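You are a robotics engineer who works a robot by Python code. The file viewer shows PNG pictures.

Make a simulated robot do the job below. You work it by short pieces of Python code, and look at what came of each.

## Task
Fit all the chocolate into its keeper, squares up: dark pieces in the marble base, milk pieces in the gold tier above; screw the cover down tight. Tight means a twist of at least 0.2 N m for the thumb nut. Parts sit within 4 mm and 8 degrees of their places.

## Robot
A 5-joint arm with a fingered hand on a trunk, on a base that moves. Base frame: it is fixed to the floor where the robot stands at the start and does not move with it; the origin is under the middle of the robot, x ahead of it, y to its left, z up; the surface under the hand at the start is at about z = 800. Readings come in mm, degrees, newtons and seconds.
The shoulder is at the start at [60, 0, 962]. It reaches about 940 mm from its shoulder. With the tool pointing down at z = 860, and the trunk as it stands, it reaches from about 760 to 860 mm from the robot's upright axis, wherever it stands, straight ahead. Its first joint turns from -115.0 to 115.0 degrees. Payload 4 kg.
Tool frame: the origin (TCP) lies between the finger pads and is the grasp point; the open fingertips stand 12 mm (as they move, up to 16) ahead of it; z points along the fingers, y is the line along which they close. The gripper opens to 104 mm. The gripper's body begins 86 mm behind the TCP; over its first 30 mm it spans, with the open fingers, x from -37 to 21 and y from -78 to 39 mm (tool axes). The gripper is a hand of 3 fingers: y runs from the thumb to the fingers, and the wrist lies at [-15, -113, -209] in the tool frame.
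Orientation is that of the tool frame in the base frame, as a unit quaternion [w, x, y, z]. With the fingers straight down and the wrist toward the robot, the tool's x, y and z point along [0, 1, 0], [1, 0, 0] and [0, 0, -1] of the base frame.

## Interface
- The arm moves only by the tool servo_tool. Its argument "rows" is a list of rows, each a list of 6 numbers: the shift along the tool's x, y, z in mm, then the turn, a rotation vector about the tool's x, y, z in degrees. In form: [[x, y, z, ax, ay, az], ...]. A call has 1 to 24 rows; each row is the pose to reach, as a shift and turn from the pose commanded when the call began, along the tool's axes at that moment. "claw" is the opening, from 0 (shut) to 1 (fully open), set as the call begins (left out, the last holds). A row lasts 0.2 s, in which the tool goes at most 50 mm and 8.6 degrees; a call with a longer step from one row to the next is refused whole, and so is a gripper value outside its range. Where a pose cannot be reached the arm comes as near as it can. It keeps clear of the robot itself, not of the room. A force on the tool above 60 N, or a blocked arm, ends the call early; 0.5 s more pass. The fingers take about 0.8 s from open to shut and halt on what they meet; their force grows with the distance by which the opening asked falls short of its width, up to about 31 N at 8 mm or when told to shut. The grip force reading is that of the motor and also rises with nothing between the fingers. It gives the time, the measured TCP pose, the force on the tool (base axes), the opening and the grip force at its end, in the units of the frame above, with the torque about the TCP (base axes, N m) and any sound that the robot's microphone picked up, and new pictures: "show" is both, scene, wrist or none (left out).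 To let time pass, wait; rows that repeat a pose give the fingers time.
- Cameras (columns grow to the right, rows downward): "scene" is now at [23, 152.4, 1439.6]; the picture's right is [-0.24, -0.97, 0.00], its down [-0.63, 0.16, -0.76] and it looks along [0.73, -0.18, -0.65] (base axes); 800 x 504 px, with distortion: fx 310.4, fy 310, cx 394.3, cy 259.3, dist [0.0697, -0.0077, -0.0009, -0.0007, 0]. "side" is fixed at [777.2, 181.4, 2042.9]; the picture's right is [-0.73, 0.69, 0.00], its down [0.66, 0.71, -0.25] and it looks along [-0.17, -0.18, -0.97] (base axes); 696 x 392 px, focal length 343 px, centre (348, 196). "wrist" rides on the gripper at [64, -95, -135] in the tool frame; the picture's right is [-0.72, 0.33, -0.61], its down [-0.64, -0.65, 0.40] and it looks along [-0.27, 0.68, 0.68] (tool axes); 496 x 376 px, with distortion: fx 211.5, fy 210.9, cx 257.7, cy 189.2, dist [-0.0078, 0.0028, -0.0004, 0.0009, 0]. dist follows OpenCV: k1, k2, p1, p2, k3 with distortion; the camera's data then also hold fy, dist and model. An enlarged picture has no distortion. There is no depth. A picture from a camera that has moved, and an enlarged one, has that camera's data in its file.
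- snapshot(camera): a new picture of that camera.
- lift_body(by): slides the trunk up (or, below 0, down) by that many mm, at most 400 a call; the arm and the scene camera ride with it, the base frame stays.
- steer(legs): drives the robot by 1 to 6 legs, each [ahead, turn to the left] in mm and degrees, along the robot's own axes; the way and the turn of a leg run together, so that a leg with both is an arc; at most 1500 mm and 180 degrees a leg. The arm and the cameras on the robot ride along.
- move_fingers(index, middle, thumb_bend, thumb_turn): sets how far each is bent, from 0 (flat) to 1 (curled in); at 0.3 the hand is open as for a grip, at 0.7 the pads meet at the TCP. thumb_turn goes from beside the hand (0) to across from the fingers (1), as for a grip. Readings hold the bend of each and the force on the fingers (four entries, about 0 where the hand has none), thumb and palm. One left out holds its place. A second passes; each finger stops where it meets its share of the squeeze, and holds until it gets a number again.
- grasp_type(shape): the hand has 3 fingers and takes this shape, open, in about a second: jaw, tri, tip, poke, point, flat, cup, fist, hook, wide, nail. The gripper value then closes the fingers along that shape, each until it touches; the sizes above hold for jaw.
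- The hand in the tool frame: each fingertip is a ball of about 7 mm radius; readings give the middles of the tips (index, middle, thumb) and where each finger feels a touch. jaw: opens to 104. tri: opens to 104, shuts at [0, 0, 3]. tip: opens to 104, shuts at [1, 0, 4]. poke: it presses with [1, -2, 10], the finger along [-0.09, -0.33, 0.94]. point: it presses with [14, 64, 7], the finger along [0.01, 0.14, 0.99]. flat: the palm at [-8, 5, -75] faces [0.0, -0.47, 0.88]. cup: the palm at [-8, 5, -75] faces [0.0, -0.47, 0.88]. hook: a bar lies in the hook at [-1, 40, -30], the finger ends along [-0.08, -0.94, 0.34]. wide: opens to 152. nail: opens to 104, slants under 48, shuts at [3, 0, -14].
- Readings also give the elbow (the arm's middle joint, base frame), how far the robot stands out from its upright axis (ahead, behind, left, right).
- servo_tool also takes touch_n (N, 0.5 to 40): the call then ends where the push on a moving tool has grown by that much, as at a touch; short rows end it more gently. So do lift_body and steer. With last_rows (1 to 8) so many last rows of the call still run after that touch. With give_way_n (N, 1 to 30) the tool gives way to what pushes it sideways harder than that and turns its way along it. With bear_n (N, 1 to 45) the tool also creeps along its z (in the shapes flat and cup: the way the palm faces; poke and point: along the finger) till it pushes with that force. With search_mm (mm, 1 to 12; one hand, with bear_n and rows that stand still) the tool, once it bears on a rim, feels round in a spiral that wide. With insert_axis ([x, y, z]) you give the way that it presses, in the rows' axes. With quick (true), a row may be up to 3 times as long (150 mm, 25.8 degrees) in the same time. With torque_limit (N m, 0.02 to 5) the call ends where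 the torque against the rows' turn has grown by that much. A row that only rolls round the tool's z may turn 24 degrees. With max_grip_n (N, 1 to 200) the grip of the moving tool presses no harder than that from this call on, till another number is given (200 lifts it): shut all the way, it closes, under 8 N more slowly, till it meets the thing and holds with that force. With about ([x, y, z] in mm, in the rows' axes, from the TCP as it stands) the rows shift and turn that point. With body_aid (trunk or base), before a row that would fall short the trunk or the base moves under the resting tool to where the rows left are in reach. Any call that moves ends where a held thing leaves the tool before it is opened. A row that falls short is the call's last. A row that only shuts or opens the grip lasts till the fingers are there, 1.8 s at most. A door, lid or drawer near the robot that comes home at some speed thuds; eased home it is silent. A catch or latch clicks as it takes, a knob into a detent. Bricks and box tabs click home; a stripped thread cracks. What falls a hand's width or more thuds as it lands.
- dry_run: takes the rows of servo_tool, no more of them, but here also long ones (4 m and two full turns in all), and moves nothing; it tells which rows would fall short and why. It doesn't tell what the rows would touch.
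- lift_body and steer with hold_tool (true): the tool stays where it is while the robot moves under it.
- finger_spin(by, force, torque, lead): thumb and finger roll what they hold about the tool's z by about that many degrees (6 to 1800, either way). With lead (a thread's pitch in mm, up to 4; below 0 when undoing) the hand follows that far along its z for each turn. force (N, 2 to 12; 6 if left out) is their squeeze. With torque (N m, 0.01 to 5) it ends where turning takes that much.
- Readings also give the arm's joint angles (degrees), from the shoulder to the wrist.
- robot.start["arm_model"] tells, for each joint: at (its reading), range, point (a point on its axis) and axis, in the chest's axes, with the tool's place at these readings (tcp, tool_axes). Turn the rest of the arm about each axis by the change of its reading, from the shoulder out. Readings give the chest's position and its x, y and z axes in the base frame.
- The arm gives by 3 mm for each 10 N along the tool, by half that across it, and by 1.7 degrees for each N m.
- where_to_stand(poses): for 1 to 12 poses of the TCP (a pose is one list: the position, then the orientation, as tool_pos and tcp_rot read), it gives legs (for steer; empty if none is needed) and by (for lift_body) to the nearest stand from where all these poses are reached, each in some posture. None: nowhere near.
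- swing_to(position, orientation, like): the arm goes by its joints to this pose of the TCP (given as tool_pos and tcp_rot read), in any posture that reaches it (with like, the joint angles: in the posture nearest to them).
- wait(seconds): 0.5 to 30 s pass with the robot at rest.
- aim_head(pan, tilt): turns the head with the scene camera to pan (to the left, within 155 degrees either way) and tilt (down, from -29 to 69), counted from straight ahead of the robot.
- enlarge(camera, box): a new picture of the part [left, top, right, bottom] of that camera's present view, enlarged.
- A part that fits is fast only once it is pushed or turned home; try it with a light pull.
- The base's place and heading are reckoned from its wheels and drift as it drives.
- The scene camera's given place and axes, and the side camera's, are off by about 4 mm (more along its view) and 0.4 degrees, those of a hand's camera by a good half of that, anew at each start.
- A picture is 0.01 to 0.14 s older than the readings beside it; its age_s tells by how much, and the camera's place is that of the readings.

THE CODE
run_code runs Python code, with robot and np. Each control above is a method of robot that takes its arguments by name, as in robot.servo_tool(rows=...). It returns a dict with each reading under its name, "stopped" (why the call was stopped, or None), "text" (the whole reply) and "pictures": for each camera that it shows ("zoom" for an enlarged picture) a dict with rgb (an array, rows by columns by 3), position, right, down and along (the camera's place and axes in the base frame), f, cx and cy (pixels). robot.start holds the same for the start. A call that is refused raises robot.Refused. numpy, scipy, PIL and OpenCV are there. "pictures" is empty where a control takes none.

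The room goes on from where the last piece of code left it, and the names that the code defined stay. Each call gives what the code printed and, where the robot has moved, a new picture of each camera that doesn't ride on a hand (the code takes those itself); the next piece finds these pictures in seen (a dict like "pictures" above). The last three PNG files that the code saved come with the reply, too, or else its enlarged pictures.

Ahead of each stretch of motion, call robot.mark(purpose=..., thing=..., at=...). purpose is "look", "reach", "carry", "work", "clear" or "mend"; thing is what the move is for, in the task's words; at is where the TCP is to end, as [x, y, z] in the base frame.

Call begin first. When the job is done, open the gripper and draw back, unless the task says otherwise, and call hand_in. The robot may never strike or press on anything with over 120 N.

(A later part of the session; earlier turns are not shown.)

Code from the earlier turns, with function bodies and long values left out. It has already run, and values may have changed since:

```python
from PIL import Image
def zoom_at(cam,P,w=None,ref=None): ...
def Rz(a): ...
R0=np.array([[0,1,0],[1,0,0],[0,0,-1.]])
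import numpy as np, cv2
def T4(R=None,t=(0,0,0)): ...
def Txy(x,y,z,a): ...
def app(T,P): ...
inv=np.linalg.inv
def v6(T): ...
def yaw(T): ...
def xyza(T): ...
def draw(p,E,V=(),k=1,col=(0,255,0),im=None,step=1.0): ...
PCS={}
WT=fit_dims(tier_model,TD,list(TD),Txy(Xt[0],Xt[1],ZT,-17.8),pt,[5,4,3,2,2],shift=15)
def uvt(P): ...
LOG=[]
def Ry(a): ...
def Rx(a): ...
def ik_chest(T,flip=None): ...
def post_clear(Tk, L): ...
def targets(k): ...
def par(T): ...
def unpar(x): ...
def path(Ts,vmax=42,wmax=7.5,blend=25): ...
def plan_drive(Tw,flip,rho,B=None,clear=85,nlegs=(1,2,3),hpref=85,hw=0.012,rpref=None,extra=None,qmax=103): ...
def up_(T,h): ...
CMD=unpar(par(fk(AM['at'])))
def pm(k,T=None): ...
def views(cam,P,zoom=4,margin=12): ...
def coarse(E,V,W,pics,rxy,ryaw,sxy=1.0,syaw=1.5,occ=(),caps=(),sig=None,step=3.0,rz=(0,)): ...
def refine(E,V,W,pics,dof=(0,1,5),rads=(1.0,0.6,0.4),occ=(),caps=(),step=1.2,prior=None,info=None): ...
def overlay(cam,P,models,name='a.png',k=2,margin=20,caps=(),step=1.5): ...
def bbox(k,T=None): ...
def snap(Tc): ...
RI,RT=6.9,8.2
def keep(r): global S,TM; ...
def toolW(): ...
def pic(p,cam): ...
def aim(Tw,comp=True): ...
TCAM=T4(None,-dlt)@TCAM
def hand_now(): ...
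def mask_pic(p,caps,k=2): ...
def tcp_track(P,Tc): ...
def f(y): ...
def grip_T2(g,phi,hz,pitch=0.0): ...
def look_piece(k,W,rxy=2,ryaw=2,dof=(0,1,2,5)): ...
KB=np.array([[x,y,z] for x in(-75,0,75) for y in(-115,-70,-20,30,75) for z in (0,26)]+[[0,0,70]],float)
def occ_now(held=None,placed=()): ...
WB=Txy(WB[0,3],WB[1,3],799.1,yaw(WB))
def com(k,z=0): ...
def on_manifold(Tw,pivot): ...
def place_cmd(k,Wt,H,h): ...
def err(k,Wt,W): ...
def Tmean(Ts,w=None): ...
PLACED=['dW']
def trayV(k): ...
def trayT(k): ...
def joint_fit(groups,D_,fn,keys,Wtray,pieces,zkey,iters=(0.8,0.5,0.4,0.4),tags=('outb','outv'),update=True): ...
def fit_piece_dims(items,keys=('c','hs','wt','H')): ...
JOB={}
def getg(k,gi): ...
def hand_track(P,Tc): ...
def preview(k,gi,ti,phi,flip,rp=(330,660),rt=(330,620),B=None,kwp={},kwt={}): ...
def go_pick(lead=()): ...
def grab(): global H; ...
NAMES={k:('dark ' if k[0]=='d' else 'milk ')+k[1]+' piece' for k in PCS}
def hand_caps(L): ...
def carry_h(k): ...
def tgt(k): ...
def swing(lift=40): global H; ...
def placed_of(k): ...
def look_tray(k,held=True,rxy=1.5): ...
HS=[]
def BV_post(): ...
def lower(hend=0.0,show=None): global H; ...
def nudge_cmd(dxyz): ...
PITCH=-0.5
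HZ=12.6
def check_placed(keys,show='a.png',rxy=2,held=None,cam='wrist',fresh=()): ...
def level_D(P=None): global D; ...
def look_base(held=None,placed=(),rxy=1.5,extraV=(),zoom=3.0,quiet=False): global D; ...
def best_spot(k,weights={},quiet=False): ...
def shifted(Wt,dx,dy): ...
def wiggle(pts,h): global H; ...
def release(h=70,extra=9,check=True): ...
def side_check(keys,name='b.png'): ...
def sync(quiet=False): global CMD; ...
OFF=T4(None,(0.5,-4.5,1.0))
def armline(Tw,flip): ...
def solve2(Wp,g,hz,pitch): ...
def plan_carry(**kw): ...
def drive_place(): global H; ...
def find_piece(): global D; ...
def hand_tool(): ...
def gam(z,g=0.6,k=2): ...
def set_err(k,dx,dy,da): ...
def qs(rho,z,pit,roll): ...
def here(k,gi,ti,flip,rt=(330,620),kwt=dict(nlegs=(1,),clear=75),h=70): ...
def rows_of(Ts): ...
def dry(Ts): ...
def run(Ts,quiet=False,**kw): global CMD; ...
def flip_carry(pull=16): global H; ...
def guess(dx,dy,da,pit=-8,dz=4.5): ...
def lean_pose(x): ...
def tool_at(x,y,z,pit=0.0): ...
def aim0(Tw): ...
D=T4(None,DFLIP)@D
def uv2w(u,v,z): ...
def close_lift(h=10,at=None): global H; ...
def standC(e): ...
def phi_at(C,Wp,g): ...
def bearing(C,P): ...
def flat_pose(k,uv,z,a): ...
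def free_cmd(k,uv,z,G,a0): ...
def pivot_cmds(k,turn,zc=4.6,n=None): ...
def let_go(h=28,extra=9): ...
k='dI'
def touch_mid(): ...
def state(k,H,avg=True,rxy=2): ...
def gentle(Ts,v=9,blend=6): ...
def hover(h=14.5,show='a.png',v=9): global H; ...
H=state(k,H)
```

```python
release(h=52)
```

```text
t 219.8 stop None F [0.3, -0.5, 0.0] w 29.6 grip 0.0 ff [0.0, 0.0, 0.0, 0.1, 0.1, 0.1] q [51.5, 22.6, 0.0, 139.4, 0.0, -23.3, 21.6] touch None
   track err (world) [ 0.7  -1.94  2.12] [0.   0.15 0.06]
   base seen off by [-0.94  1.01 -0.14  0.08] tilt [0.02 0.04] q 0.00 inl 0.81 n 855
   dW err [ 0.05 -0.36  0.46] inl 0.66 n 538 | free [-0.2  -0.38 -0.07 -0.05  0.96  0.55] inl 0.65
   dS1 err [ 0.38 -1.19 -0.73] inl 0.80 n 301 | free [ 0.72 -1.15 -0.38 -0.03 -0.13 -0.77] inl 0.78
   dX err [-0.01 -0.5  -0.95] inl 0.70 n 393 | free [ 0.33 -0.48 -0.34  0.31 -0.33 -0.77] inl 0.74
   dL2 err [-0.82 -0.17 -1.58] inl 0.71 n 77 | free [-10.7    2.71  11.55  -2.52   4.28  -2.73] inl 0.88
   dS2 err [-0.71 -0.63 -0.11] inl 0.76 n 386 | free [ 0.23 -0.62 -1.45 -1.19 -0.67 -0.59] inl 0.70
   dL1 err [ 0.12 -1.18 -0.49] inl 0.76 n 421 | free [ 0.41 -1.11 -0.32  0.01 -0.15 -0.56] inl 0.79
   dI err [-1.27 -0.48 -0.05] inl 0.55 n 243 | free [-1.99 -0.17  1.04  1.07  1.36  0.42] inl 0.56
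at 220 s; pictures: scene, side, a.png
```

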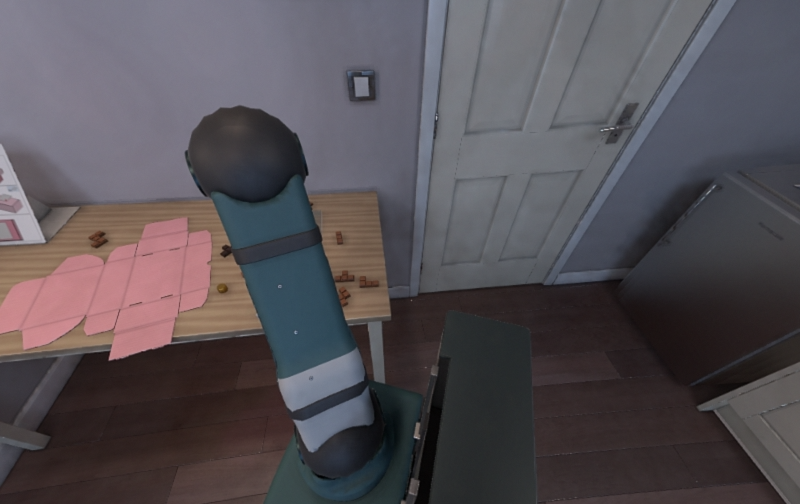

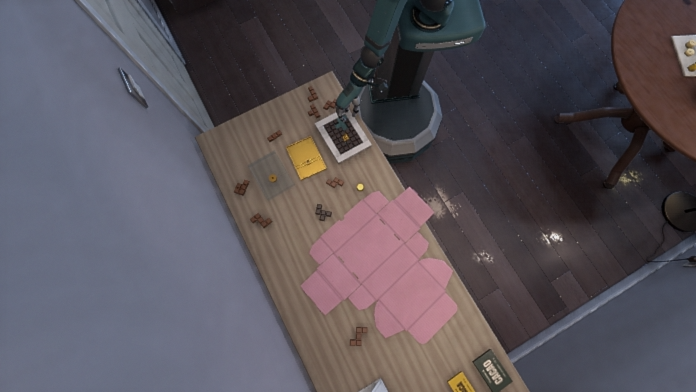

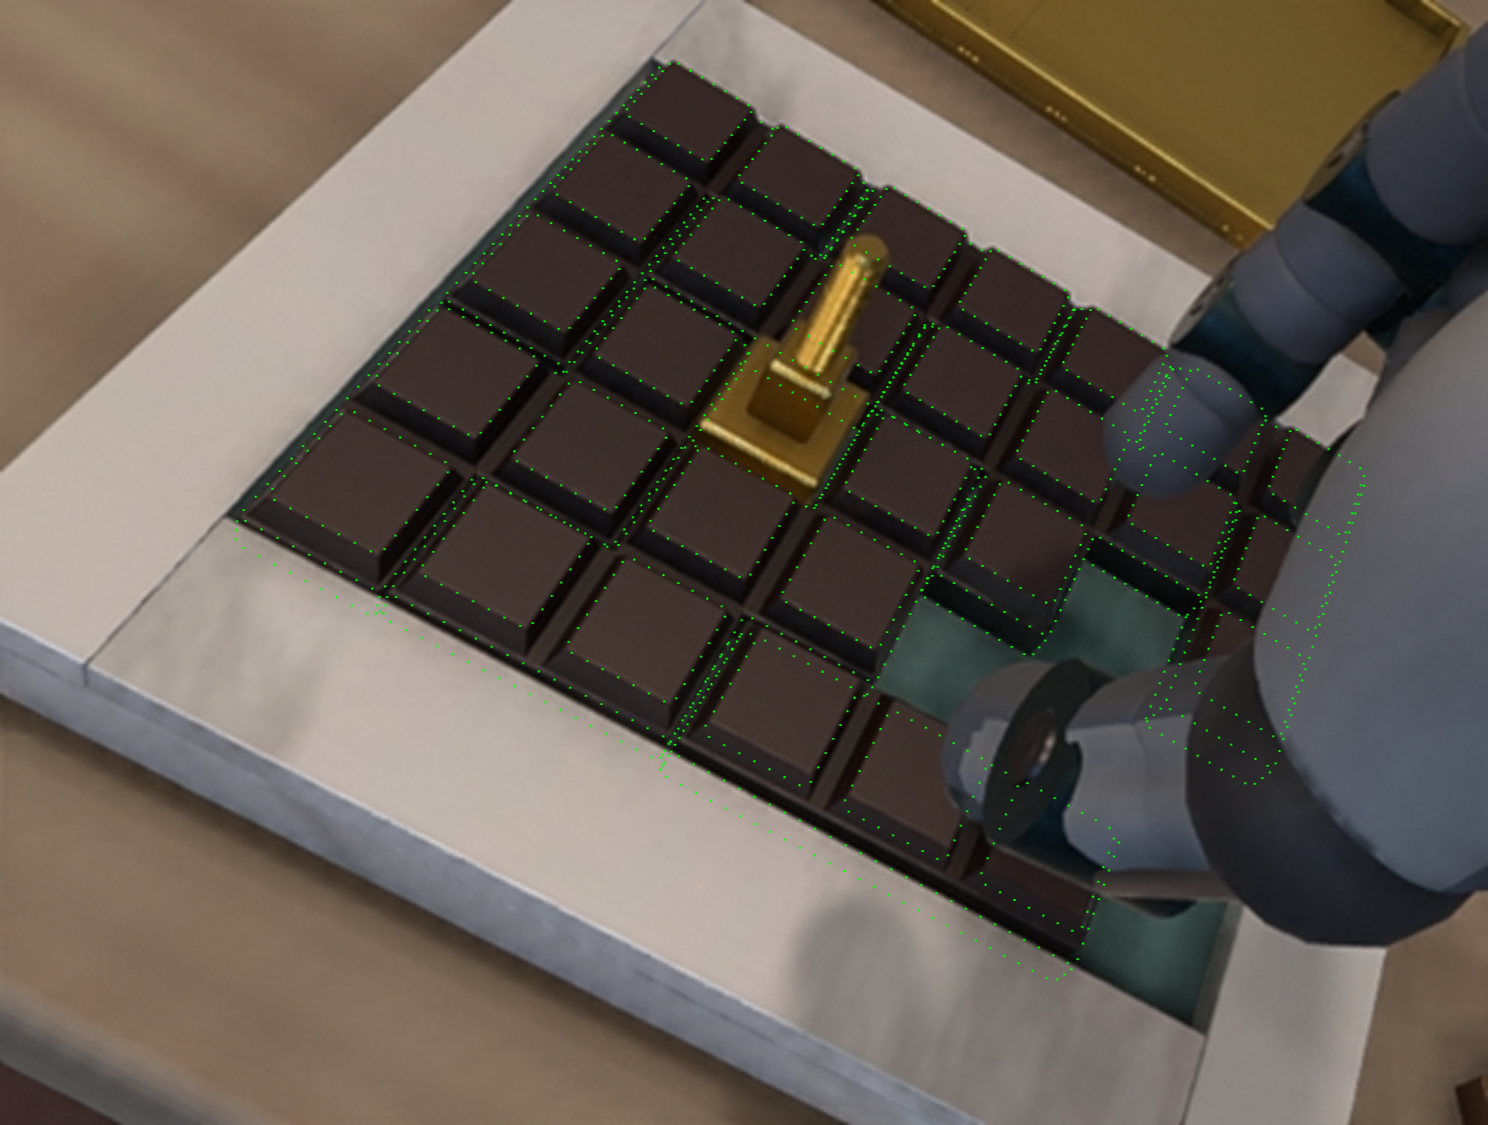

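```python
def refit(k,show='a.png',cams=('wrist',),tags=('top',),R=1.5):
    caps=hand_now(); occ=[v for kk in PLACED if kk!=k and kk[0]==k[0] for v in pm(kk,PCS[kk]['T'])[1]]+trayV(k); E,V=pm(k); E=[e for e in E if e[2] in tags]
    Wt=min((trayT(k)@T for T in targets(k)),key=lambda T:np.linalg.norm(v6(inv(T)@PCS[k]['T']))); p0,ps=views('wrist',bbox(k),6); res=[]
    for dx in (-R,0,R):
        for dy in (-R/2,R/2):
            for da in (-2,0,2):
                c=app(Wt,com(k)); W=T4(None,c+trayT(k)[:3,:3]@[dx,dy,0])@T4(Rz(da))@T4(None,-c)@Wt; inf={}
                try: W=refine(E,V,W,ps,(0,1,5),(1.0,.6,.3),occ,caps,step=0.9,info=inf); res.append((inf['inl'],inf['n'],W))
                except Exception: pass
    res.sort(key=lambda t:-t[0]); last=None
    for inl,n,W in res[:10]:
        e=err(k,Wt,W)[[0,1,5]]
        if last is None or np.abs(e-last).max()>0.3: print('  ',k,e,'inl %.2f n %d'%(inl,n))
        last=e
    PCS[k]['T']=res[0][2]
    if show: overlay('wrist',bbox(k),[(*pm(k,PCS[k]['T']),(0,255,0))],show,k=2,margin=12,step=2)
print(set(e[2] for e in pm('dI')[0]))
refit('dI'); z=zoom_at('wrist',app(inv(D)@WB,[-25,-45,28]),100); Image.fromarray(gam(z,0.55,2.5)).save('b.png')
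```

```text
{'top', 'bot', 'vert', 'slab'}
   dI [ 0.69 -0.6  -0.6 ] inl 0.82 n 122
   dI [ 0.68  1.39 -0.61] inl 0.79 n 124
   dI [ 0.7  -0.62  0.23] inl 0.72 n 120
   dI [ 0.62 -0.62 -0.04] inl 0.70 n 125
   dI [ 0.61  1.4  -0.09] inl 0.67 n 128
   dI [-2.73 -0.64  0.46] inl 0.63 n 131
at 220 s; pictures: a.png, b.png
```

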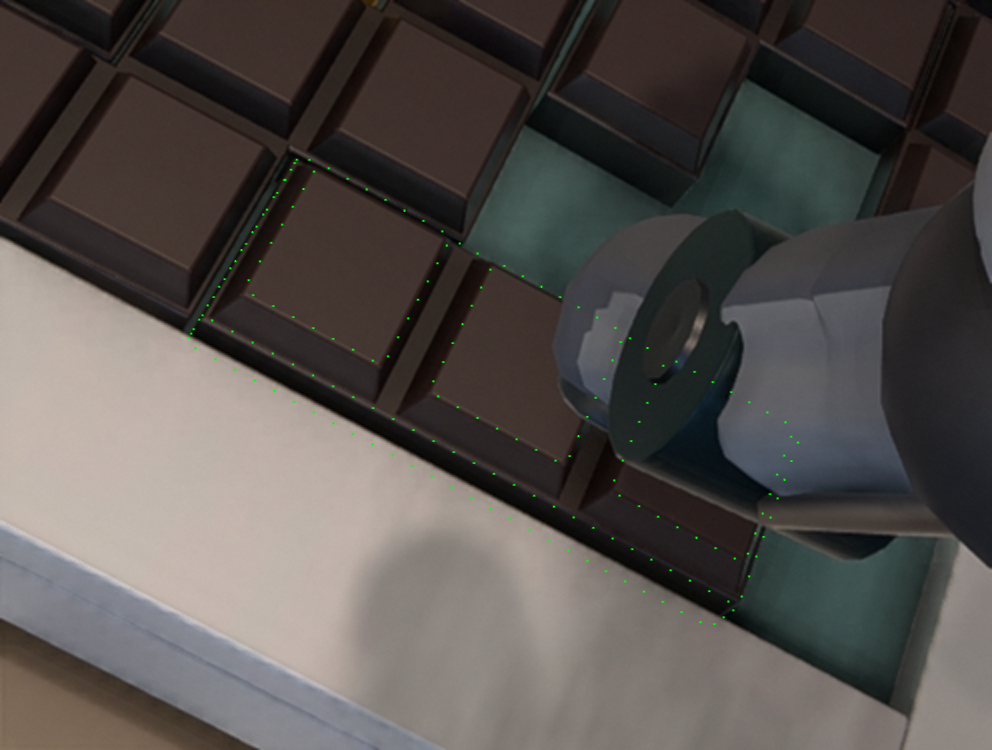

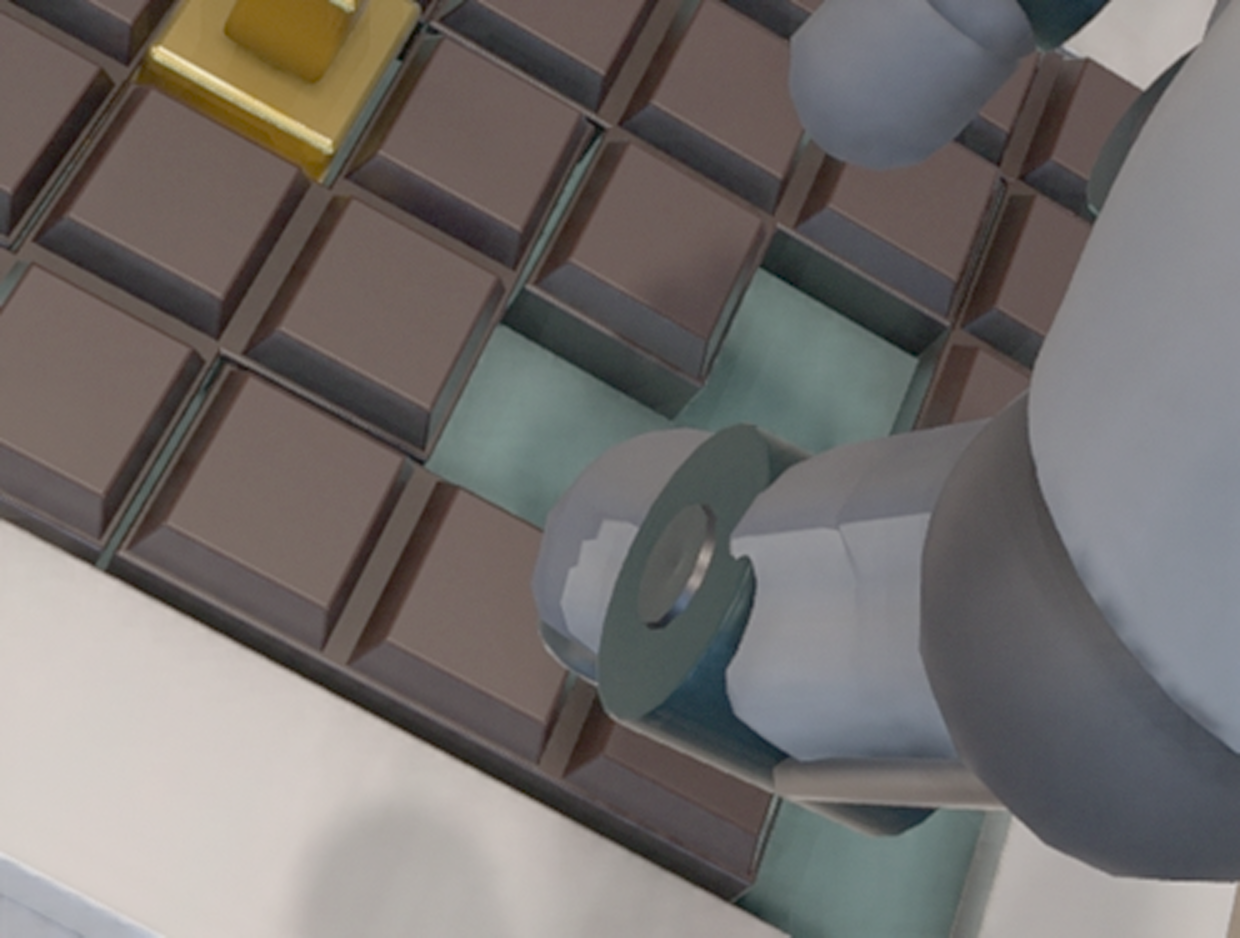

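```python
check_placed(['dW','dX'],show=None,rxy=0)
k='dF'; here('dF',2,0,False,rt=(320,620),kwt=dict(nlegs=(1,),clear=65,hpref=90,qmax=106),h=55)
x=par(CMD); x[2]+=14; x[0]+=15; x2=x.copy(); x2[0]+=90; x2[1]+=3
go_pick(lead=[unpar(x),unpar(x2)])
```

```text
dW err [ 0.05 -0.36  0.42] inl 0.69 n 513 | free [-0.29 -0.38  0.03  0.02  1.07  0.54] inl 0.71
   dX err [-0.01 -0.49 -0.88] inl 0.79 n 378 | free [ 0.25 -0.47 -0.27  0.23 -0.23 -0.73] inl 0.79
phi -15.152191947713572 [ 793.9   -36.97 -243.02  140.04  -24.13] [ 36.92  71.33   0.    42.88   0.    25.83 -24.13]
  t 222.7 stop None F [-0.6, -0.1, 0.2] w 50.1 grip 0.0 ff [0.1, 0.0, 0.0, 0.0, 0.1, 0.1] q [36.8, 71.1, 0.0, 43.3, 0.0, 25.8, -24.2] touch None
   track err (world) [0.72 2.23 1.29] [ 0.09  0.06 -0.16]
   dF moved [-0.15  6.65 -3.77] rot [ 0.    0.   -0.12] q 1.54 inl 0.79 n 470
   dF moved [-0.05 -0.04  0.09] rot [0.   0.   0.04] q 0.00 inl 0.84 n 473
   phi -14.9 [ 36.77  78.13   0.    39.13   0.    22.64 -23.59]
at 223 s; pictures: scene, side, a.png
```

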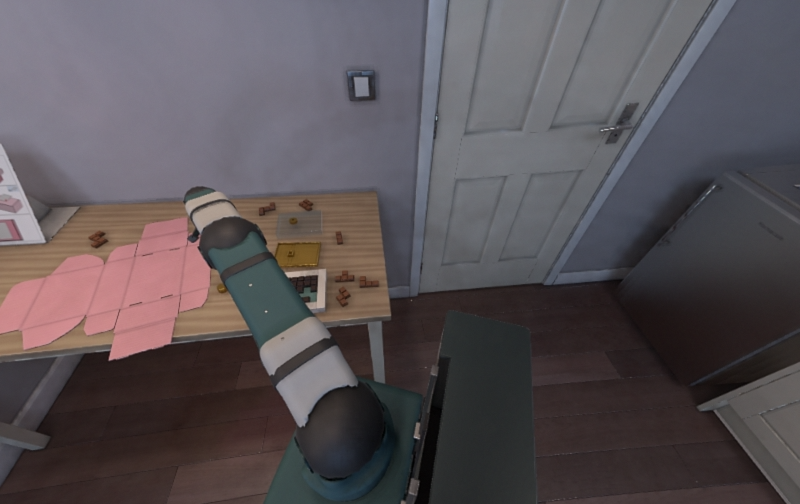

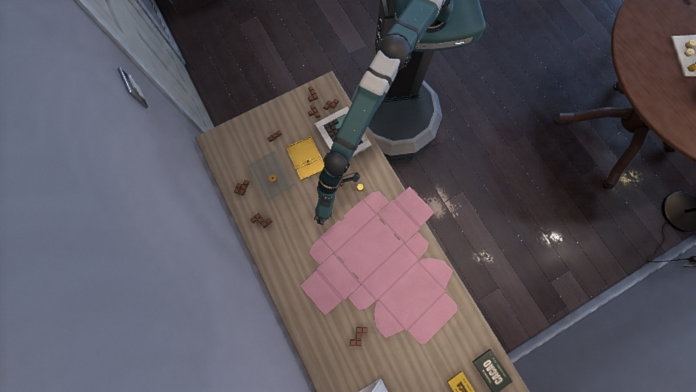

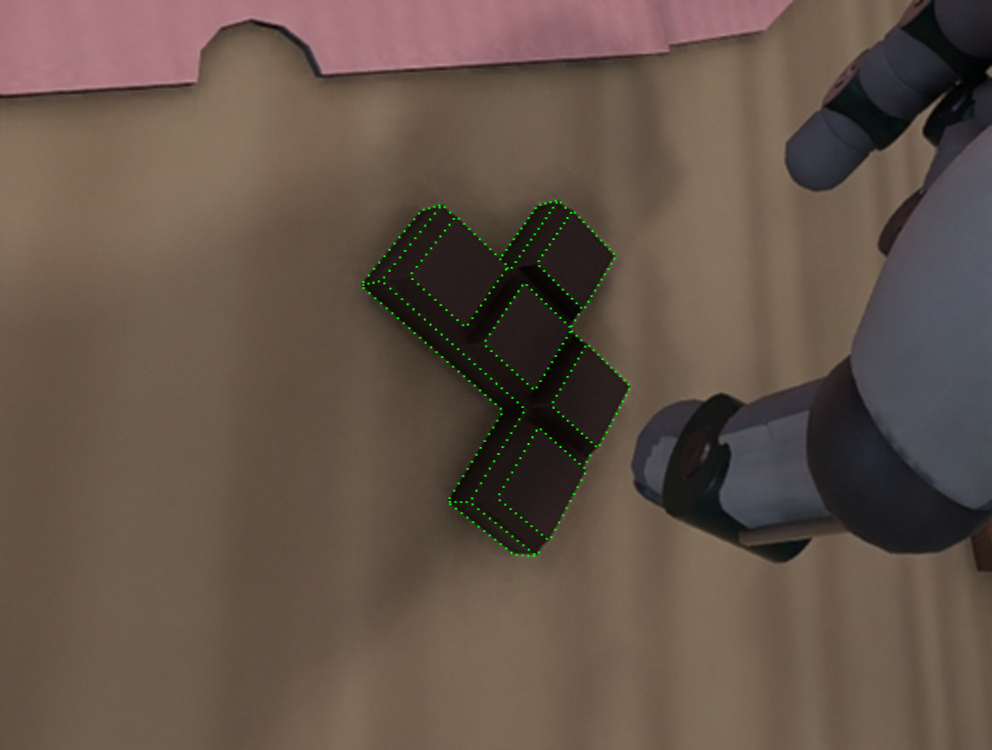

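```python
def tier_grip(hz=12.6,y=-18,phi=0,pitch=0): return T4(R0@Rx(pitch)@Ry(phi),(0,y,hz))
print(R0, xyza(WT))
for hp in (88,92,96):
    b=plan_drive(WT@tier_grip(),False,(330,680),nlegs=(1,),clear=65,hpref=hp,hw=0.2)
    ph=phi_at(b['C'],tgt('dF'),JOB['g']); Tc=inv(b['C'])@tgt('dF')@grip_T2(JOB['g'],ph,HZ,PITCH); print('   F phi %.1f'%ph,par(Tc),ik_chest(snap(Tc@OFF))[0],ik_chest(snap(up_(Tc,64)@OFF))[0],'post %.0f'%post_clear(inv(WB)@b['C']@up_(Tc,10),55))
grab()
```

```text
[[ 0.  1.  0.]
 [ 1.  0.  0.]
 [ 0.  0. -1.]] [ 576.16 -247.44  800.71  -17.71]
legs [[219.6, 19.07]] end [  16. -154.   88.] rho 482 q1 91 az -3.5 clear 88 cost 2.3
   F phi -9.5 [ 428.65  -97.76 -280.8   141.48  -15.23] [ 98.55  31.74   0.   138.47   0.   -28.74 -15.32] [ 98.55  19.18   0.   140.06   0.   -17.78 -15.32] post 45
legs [[219.2, 23.0]] end [   9. -154.   91.] rho 493 q1 95 az -3.5 clear 90 cost 2.4
   F phi -9.3 [ 440.19 -101.51 -280.8   141.51  -15.01] [102.29  32.41   0.   136.38   0.   -27.29 -15.1 ] [102.29  20.29   0.   137.93   0.   -16.72 -15.1 ] post 45
legs [[219.6, 26.94]] end [   1. -153.   95.] rho 505 q1 99 az -3.5 clear 91 cost 2.5
   F phi -9.2 [ 451.69 -105.28 -280.8   141.54  -14.8 ] [106.06  33.11   0.   134.27   0.   -25.85 -14.88] [106.06  21.4    0.   135.78   0.   -15.65 -14.88] post 45
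  t 224.1 stop None F [0.0, 0.7, 0.9] w 50.4 grip 0.1 ff [0.0, 0.1, 0.0, 0.0, 0.8, 0.1] q [36.6, 77.6, 0.0, 40.1, 0.0, 22.3, -23.7] touch [None, None, [3.9, -36.5, 12.0]]
   track err (world) [-0.52  2.09  2.01] [ 0.04  0.04 -0.25]
   dF moved [-0.95 -0.48  0.31] rot [0. 0. 0.] q 2.04 inl 0.73 n 339
   tcp in piece [-19.07  29.18  13.19] want [-18.53  29.32  12.6 ]
at 224 s; pictures: scene, side, 1435_zoom.png, 1436_zoom.png
```

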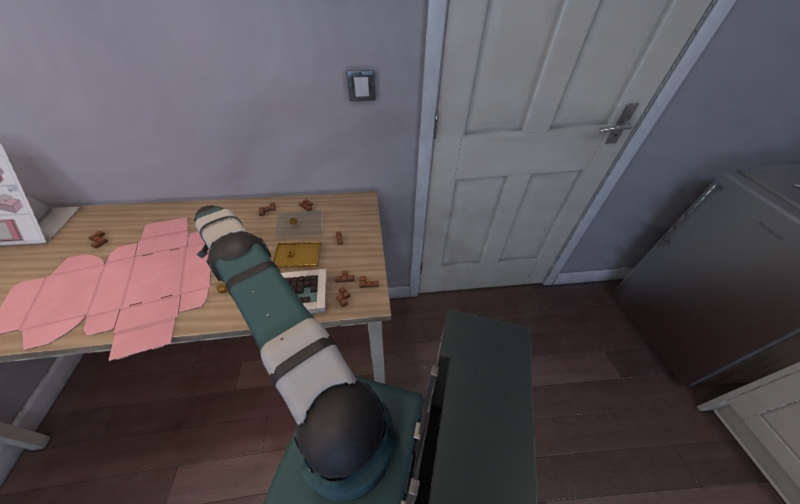

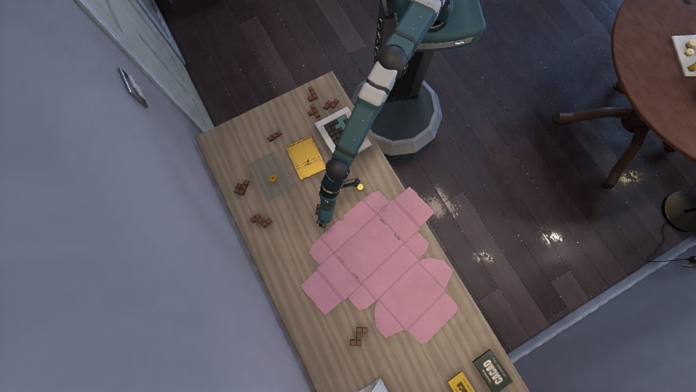

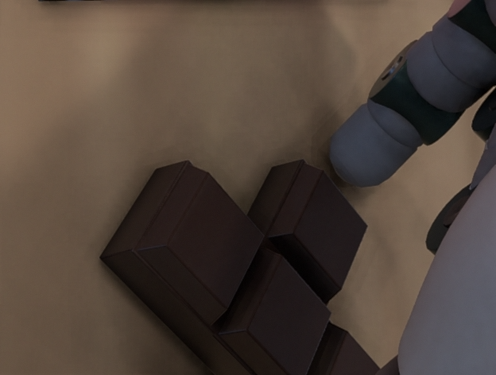

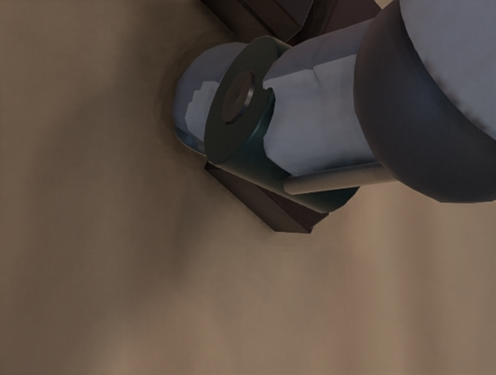

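```python
def pivot_lean(k,d1,zc=4.6,dz=0.0):
    Wn=toolW()@H; c=app(Wn,com(k)); uv=uvt(c); a0=yaw(Wn); W0=flat_pose(k,uv,app(Wn,com(k,0))[2],a0); G0=inv(W0)@toolW(); z=W0[2,3]
    G=lambda d:G0@T4(None,(0,0,zc))@T4(Ry(d))@T4(None,(0,0,-zc))
    n=int(abs(d1)/3.8)+2; s=np.linspace(0,1,n+1)[1:]; s=0.5*s+0.5*(s*s*(3-2*s)); out=[]; a=a0
    for si in s: T,a=free_cmd(k,uv,z+dz*si,G(d1*si),a); out.append(T)
    return out,inv(G(d1))
def close_turn_lift(phi_t=None,h=10,at=None,N=2,dz=0.0):
    global H
    k=JOB['k']; HS.clear(); r=run([CMD],claw=0.0,max_grip_n=3); H=state(k,inv(toolW())@JOB['W']); HS.clear(); Ts=[]; Hn=H
    if phi_t is not None and abs(phi_t-JOB['phi'])>1: Ts,Hn=pivot_lean(k,phi_t-JOB['phi'],dz=dz); JOB['phi']=phi_t
    at=(tgt(k)@inv(Hn))[:3,3] if at is None else at; robot.mark(purpose='carry',thing=NAMES[k],at=[float(a) for a in at])
    T0=Ts[-1] if Ts else CMD
    r=run(Ts+gentle([T0,snap(up_(T0,h))],6),claw=0.0,max_grip_n=N,quiet=True); assert not r['stopped'],r['stopped']
    H=state(k,Hn); print('   tcp over piece bottom %.1f'%inv(H)[2,3],S.get('touch'))
    p=pic(zoom_at('wrist',toolW()[:3,3],170),'wrist'); Image.fromarray(draw(p,*pm(k,toolW()@H),2,im=mask_pic(p,hand_now(),2),step=2)).save('a.png')
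close_turn_lift(-9.4)
JOB['kwt']=dict(nlegs=(1,),clear=65,hpref=90,hw=0.1,qmax=106); plan_carry()
```

```text
t 225.2 stop None F [-0.53, -0.45, 1.45] w 38.2 grip 3.2 ff [1.5, 0.1, 0.1, 0.0, 2.5, 0.1] q [36.7, 77.5, 0.0, 40.1, 0.0, 22.3, -23.7] touch [[0.4, 18.5, 5.3], None, [0.1, -24.5, 7.1]]
   track err (world) [-0.62  1.85  2.04] [ 0.1   0.04 -0.26]
   t 225.2 com in tool [-1.24 -9.99  6.7 ] (free [-1.24 -9.99  6.7 ] ) rot [-0.6   0.28  0.84] z 802.7 inl 0.84/545 w 38.2 F 3.2 1.5 2.5
Traceback (most recent call last):
  File "code127", line 16, in <module>
    close_turn_lift(-9.4)
    ~~~~~~~~~~~~~~~^^^^^^
  File "code127", line 13, in close_turn_lift
    r=run(Ts+gentle([T0,snap(up_(T0,h))],6),claw=0.0,max_grip_n=N,quiet=True); assert not r['stopped'],r['stopped']
                                                                                      ^^^^^^^^^^^^^^^^
AssertionError: stopped in row 6: the held thing left the tool; the commanded pose is now the measured one
at 227 s; pictures: scene, side, 1442_zoom.png, 1443_zoom.png, 1444_zoom.png
```

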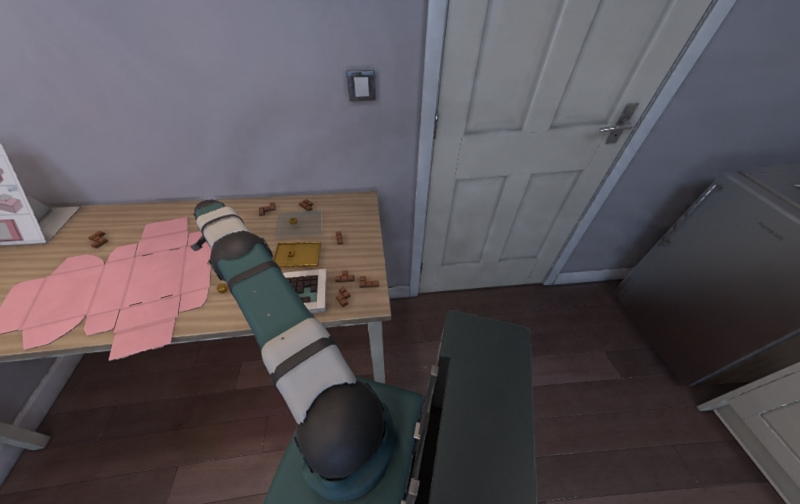

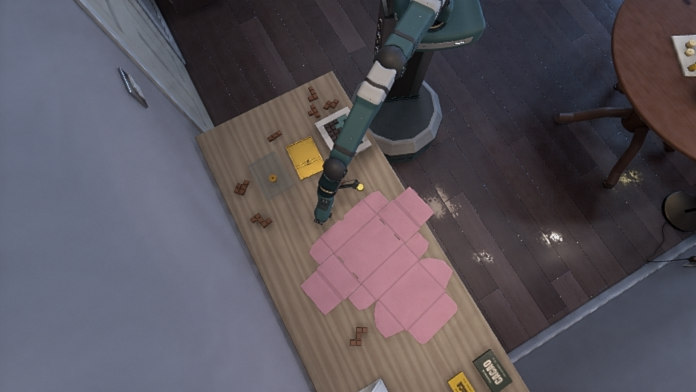

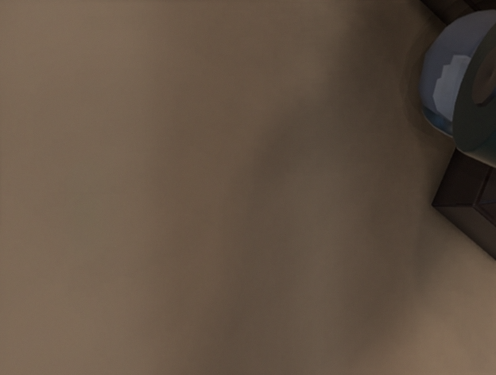

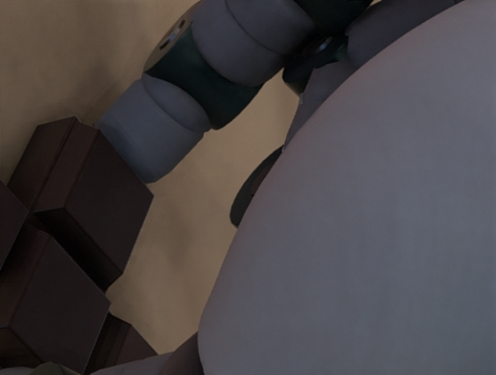

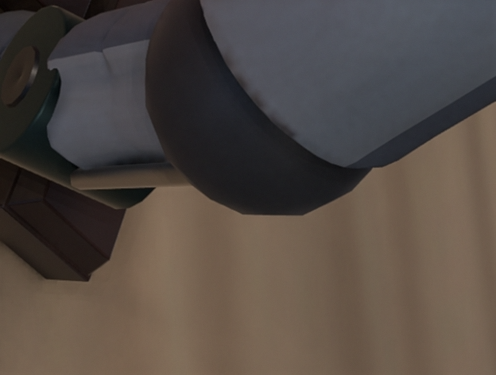

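```python
print(S['text'][:700]); sync()
W=look_piece(k,toolW()@H@T4(None,(0,0,-5)),rxy=7,ryaw=10,dof=(0,1,2,3,4,5)); print(xyza(W),v6(inv(T4(Rz(yaw(W))))@T4(W[:3,:3]))[3:],(inv(W)@toolW())[:3,3])
overlay('wrist',bbox(k,W),[(*pm(k,W),(255,255,0))],'a.png',k=2,margin=40,step=2);
for L in LOG[-3:]: print(L['time_s'],L['width'],L['finger forces'],L['fingertips'],L['bend'],L['force'])
```

```text
time_s: 227.2
tool_pos: [680.3, -55.0, 822.0]
tcp_rot: [0.074, 0.505, 0.859, -0.037]
force: [0.3, -0.1, 2.0]
torque: [0.03, 0.04, 0.02]
width: 22.3
finger_force: 0.1
shape: tip
bend: [0.61, 0.93, 0.61, 1.0]
finger forces: [1.3, 0.0, 0.0, 0.0, 0.9, 0.0]
fingertips: [[0.4, 17.9, 4.0], [-7.2, -4.2, -47.3], [1.5, -19.9, 3.2]]
touch: [[2.5, 18.9, 11.0], -, [2.1, -17.0, 9.8]]
joint angles: [37.1, 77.8, 0.0, 37.4, 0.0, 26.2, -15.1]
elbow: [247.8, -193.3, 1146.5]
joints allow a turn about the tool's z of: [0.0, 0.0]
trunk travel left (down, up): [-625.0, 365.0]
robot x, y, heading: [-114.3, -339.5, 54.2]
stands out: [743.0, 286.0, 326.0, 509.0]
chest position: [-112.8, -341.2, 1111.4]
chest axes: [[
   sync [ 0.42 -1.78  0.81  0.04 -0.09  0.03] rms 0.27 mis 0.02 track [-0.42  1.77 -0.81 -0.04  0.09 -0.03] tips [  0.   18.    4.   -7.9  -4.1 -47.1   0.  -18.    3. ]
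   dF moved [ 0.55  0.97 -3.71] rot [-0.03 -4.31 -0.2 ] q 1.37 inl 0.52 n 366
[657.84 -91.73 803.23 -60.22] [-0.41  1.58  0.01] [-17.45  28.91  22.24]
224.1 50.4 [0.0, 0.1, 0.0, 0.0, 0.8, 0.1] [[0.1, 31.3, 3.7], [-8.7, -4.0, -46.9], [-0.2, -33.0, 3.1]] [0.5, 0.93, 0.51, 1.0] [0.0, 0.7, 0.9]
225.2 38.2 [1.5, 0.1, 0.1, 0.0, 2.5, 0.1] [[-0.5, 23.8, 4.0], [-9.5, -3.6, -47.8], [0.3, -26.9, 3.2]] [0.56, 0.94, 0.55, 1.0] [-0.1, 0.4, 0.7]
227.2 22.3 [1.3, 0.0, 0.0, 0.0, 0.9, 0.0] [[0.4, 17.9, 4.0], [-7.2, -4.2, -47.3], [1.5, -19.9, 3.2]] [0.61, 0.93, 0.61, 1.0] [0.3, -0.1, 2.0]
at 227 s; pictures: scene, side, a.png
```

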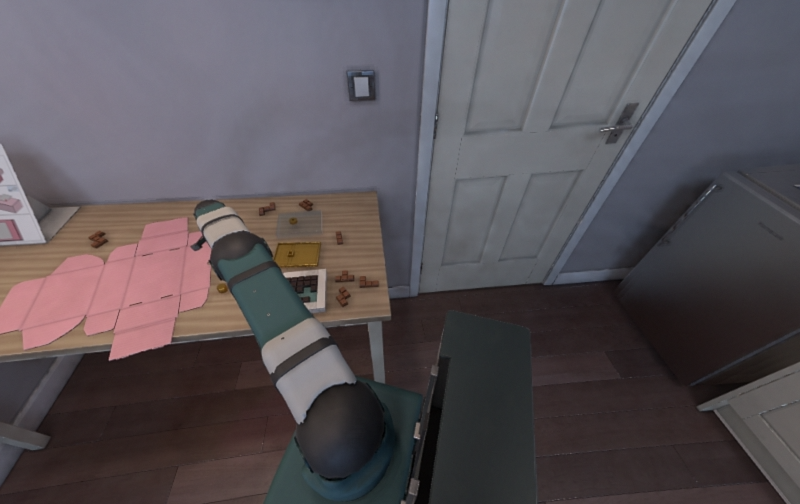

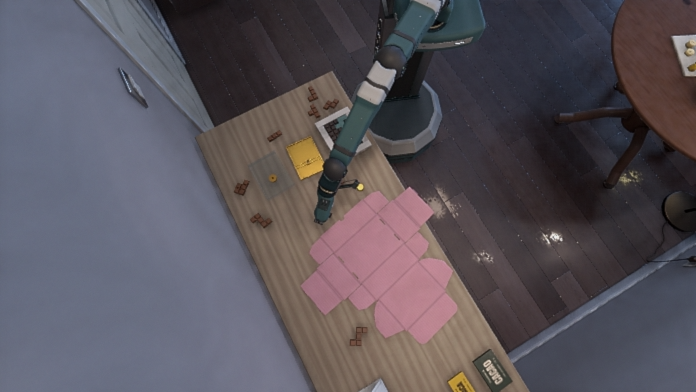

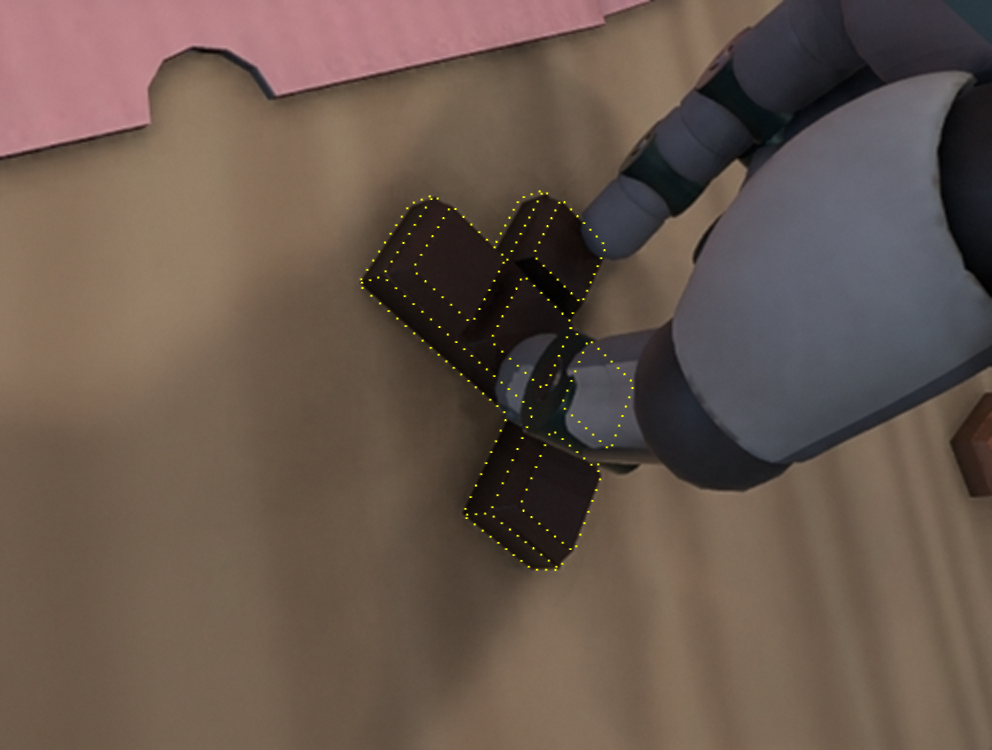

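```python
robot.mark(purpose='mend',thing=NAMES[k],at=[float(a) for a in up_(toolW(),-9)[:3,3]])
r=run([snap(up_(CMD,1.5)),snap(up_(CMD,2.5)),snap(up_(CMD,2.5))],claw=(JOB['g']['L']-15.2+10)/103.5)
W=Txy(W[0,3],W[1,3],801.5,yaw(W)); W=look_piece(k,W,rxy=3); W=look_piece(k,W,rxy=0); PCS[k]['T']=W
JOB['phi'],Tg=solve2(W,JOB['g'],HZ+0.5,1.0); JOB['Tgoal']=Tg; print(JOB['phi'],(inv(W)@toolW())[:3,3])
r=run([snap(aim(up_(Tg,h))) for h in (10,6,2.5,0.7,0)]); W=look_piece(k,W); JOB['W']=W; print('   tcp in piece',(inv(W)@toolW())[:3,3],'want',(inv(PCS[k]['T'])@Tg)[:3,3])
```

```text
t 228.1 stop None F [0.4, 0.3, 0.8] w 51.3 grip 0.1 ff [0.0, 0.0, 0.0, 0.0, 0.0, 0.0] q [37.1, 77.6, 0.0, 37.5, 0.0, 26.3, -15.1] touch None
   track err (world) [1.87 1.05 0.65] [0.04 0.09 0.04]
   dF moved [ 0.99 -0.3   1.7 ] rot [ 0.    0.   -1.32] q 1.96 inl 0.84 n 355
   dF moved [ 0.03  0.   -0.04] rot [ 0.    0.   -0.02] q 0.00 inl 0.88 n 356
-8.50502219429844 [-18.13  28.75  24.67]
  t 229.3 stop None F [-0.2, -0.2, 0.5] w 50.6 grip 0.1 ff [1.1, 0.1, 0.1, 0.0, 0.0, 0.0] q [37.1, 81.2, 0.0, 31.7, 0.0, 30.0, -14.4] touch [[3.2, 34.5, 12.5], None, None]
   track err (world) [ 2.23  1.26 -0.28] [-0.18 -0.02 -0.07]
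   dF moved [ 0.66  0.13 -1.28] rot [0.   0.   0.18] q 2.05 inl 0.82 n 340
   tcp in piece [-18.4   29.14  13.58] want [-18.18  29.41  13.1 ]
at 229 s; pictures: scene, side, 1475_zoom.png, 1479_zoom.png, 1480_zoom.png
```

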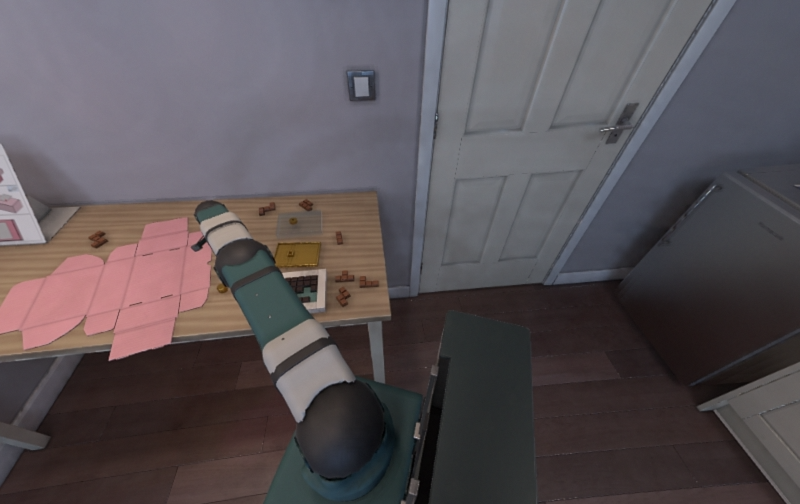

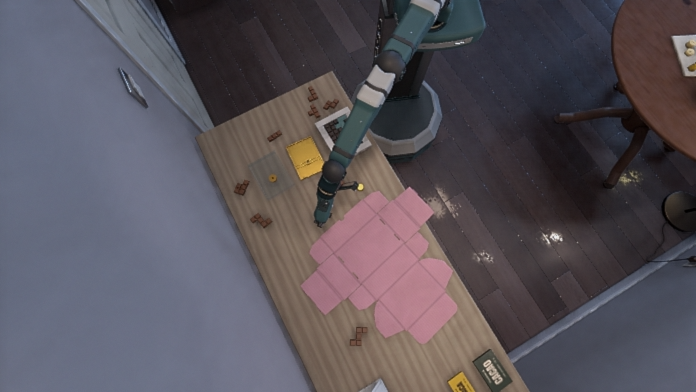

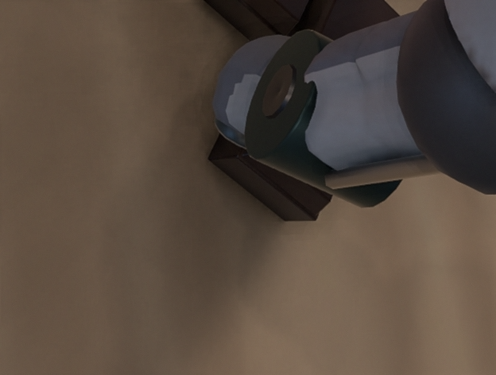

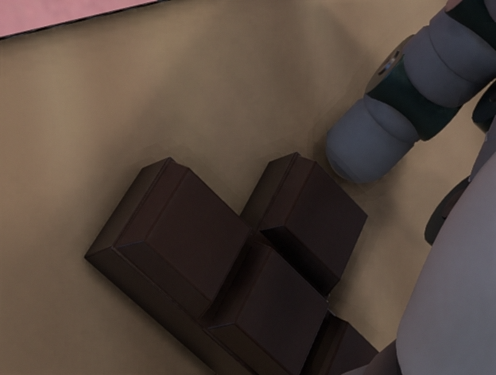

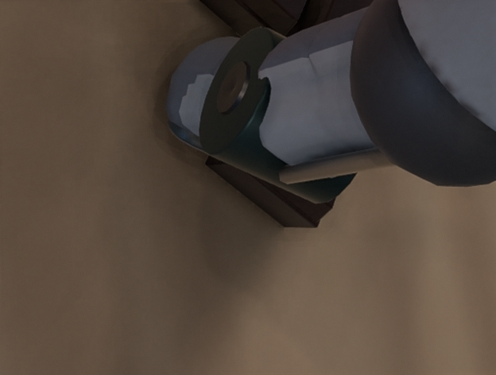

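```python
HS.clear(); r=run([snap(up_(CMD,0.3))],quiet=True); r=run([CMD],claw=0.0,max_grip_n=3); H=state(k,inv(toolW())@JOB['W']); print(S['fingertips'])
```

```text
t 230.8 stop None F [0.02, 0.17, 1.03] w 35.4 grip 2.5 ff [3.4, 0.0, 0.0, 0.1, 3.1, 0.1] q [37.1, 81.2, 0.0, 31.7, 0.0, 30.0, -14.4] touch [[-0.4, 19.9, 4.6], None, [1.3, -19.6, 6.0]]
   track err (world) [ 2.21  1.48 -0.58] [-0.16 -0.01 -0.08]
   t 230.8 com in tool [-1.82 -9.5   7.38] (free [-1.66 -9.76  6.96] ) rot [-0.27  0.12  0.2 ] z 801.5 inl 0.88/520 w 35.4 F 2.5 3.4 3.1
[[0.5, 23.5, 3.7], [-8.6, -4.5, -49.8], [1.5, -24.9, 3.3]]
at 231 s; pictures: scene, side, 1488_zoom.png, 1489_zoom.png, 1490_zoom.png
```

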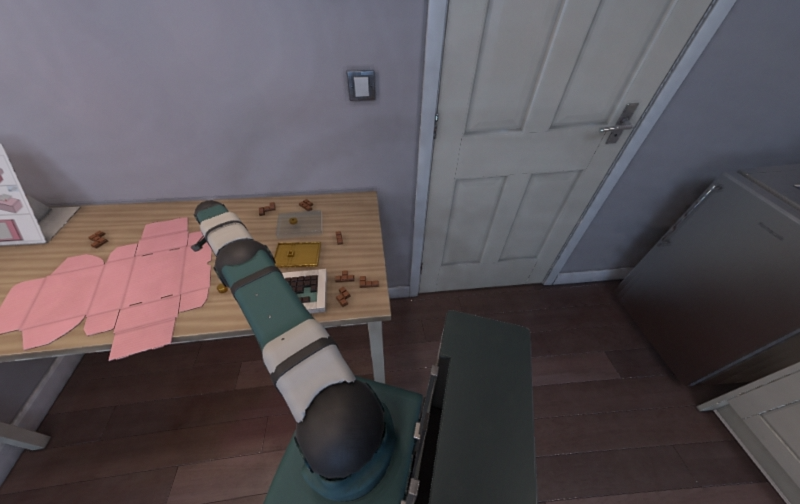

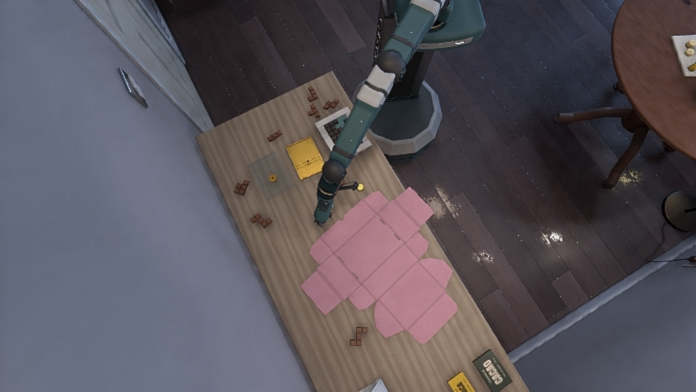

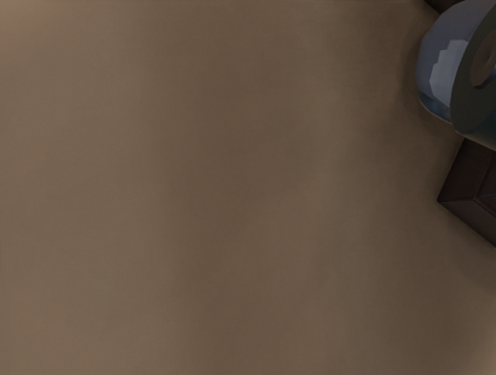

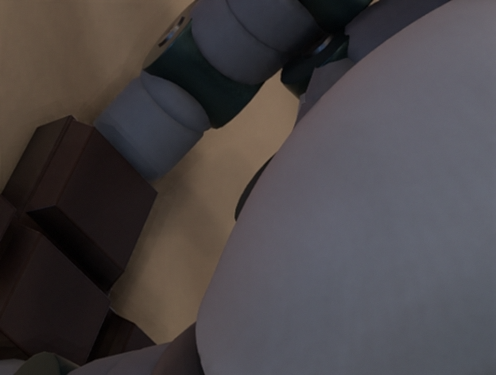

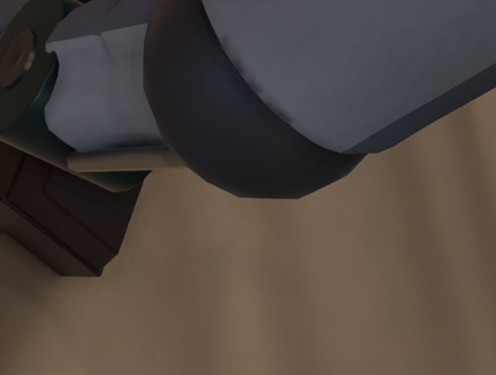

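```python
Tn=snap(up_(CMD@T4(None,(0,23.5,4))@T4(Rx(-1.2))@T4(None,(0,-23.5,-4)),-0.25)); print(app(Tn,[[0,23.5,4],[0,-25,3]])[:,2]-app(CMD,[[0,23.5,4],[0,-25,3]])[:,2])
Wn=toolW()@H
r=run([Tn,Tn],claw=0.0,max_grip_n=1); r=run([CMD],claw=0.0,max_grip_n=3); H=state(k,inv(toolW())@Wn,avg=False)
assert min(S['finger forces'][0],S['finger forces'][4])>2.3 and S['width']<36.5
robot.mark(purpose='carry',thing=NAMES[k],at=[float(a) for a in (tgt(k)@inv(H))[:3,3]])
r=run(gentle([CMD,snap(up_(CMD,9))],4),claw=0.0,max_grip_n=2.3); H=state(k,H,avg=False); print(inv(H)[2,3])
```

```text
[-0.27 -1.23]
  t 231.7 stop None F [0.5, 0.7, -0.2] w 34.9 grip 1.2 ff [2.4, 0.0, 0.0, 0.0, 2.1, 0.1] q [37.2, 80.1, 0.0, 34.1, 0.0, 28.0, -14.4] touch [[0.4, 19.0, 5.2], None, [1.4, -20.0, 4.7]]
   track err (world) [ 1.21 -0.4   1.43] [ 0.26  0.19 -0.  ]
  t 232.4 stop None F [-0.34, 0.07, 0.59] w 35.4 grip 2.5 ff [3.5, 0.1, 0.0, 0.1, 3.1, 0.1] q [37.2, 80.1, 0.0, 34.1, 0.0, 28.0, -14.4] touch [[-0.5, 18.9, 5.0], None, [-0.9, -20.1, 4.9]]
   track err (world) [ 1.24 -0.28  1.18] [ 0.25  0.19 -0.01]
   t 232.4 com in tool [-1.76 -9.82  6.88] (free [-1.73 -9.88  6.79] ) rot [-0.08  0.15 -0.22] z 802.9 inl 0.88/521 w 35.4 F 2.5 3.5 3.1
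  t 233.5 stop None F [0.1, -0.4, -0.5] w 32.0 grip 2.6 ff [2.4, 0.0, 0.1, 0.1, 2.2, 0.0] q [37.2, 79.1, 0.0, 34.8, 0.0, 28.3, -14.4] touch [[0.1, 19.3, 6.8], None, [1.8, -20.9, 6.4]]
   track err (world) [ 1.76  1.11 -0.11] [ 0.37  0.13 -0.02]
   t 233.5 com in tool [ -1.2  -10.25   8.13] (free [ -1.22 -10.19   8.23] ) rot [ 1.03  1.03 -1.58] z 809.2 inl 0.89/510 w 32.0 F 2.6 2.4 2.2
14.670577693705127
at 234 s; pictures: scene, side, 1505_zoom.png, 1506_zoom.png, 1507_zoom.png
```

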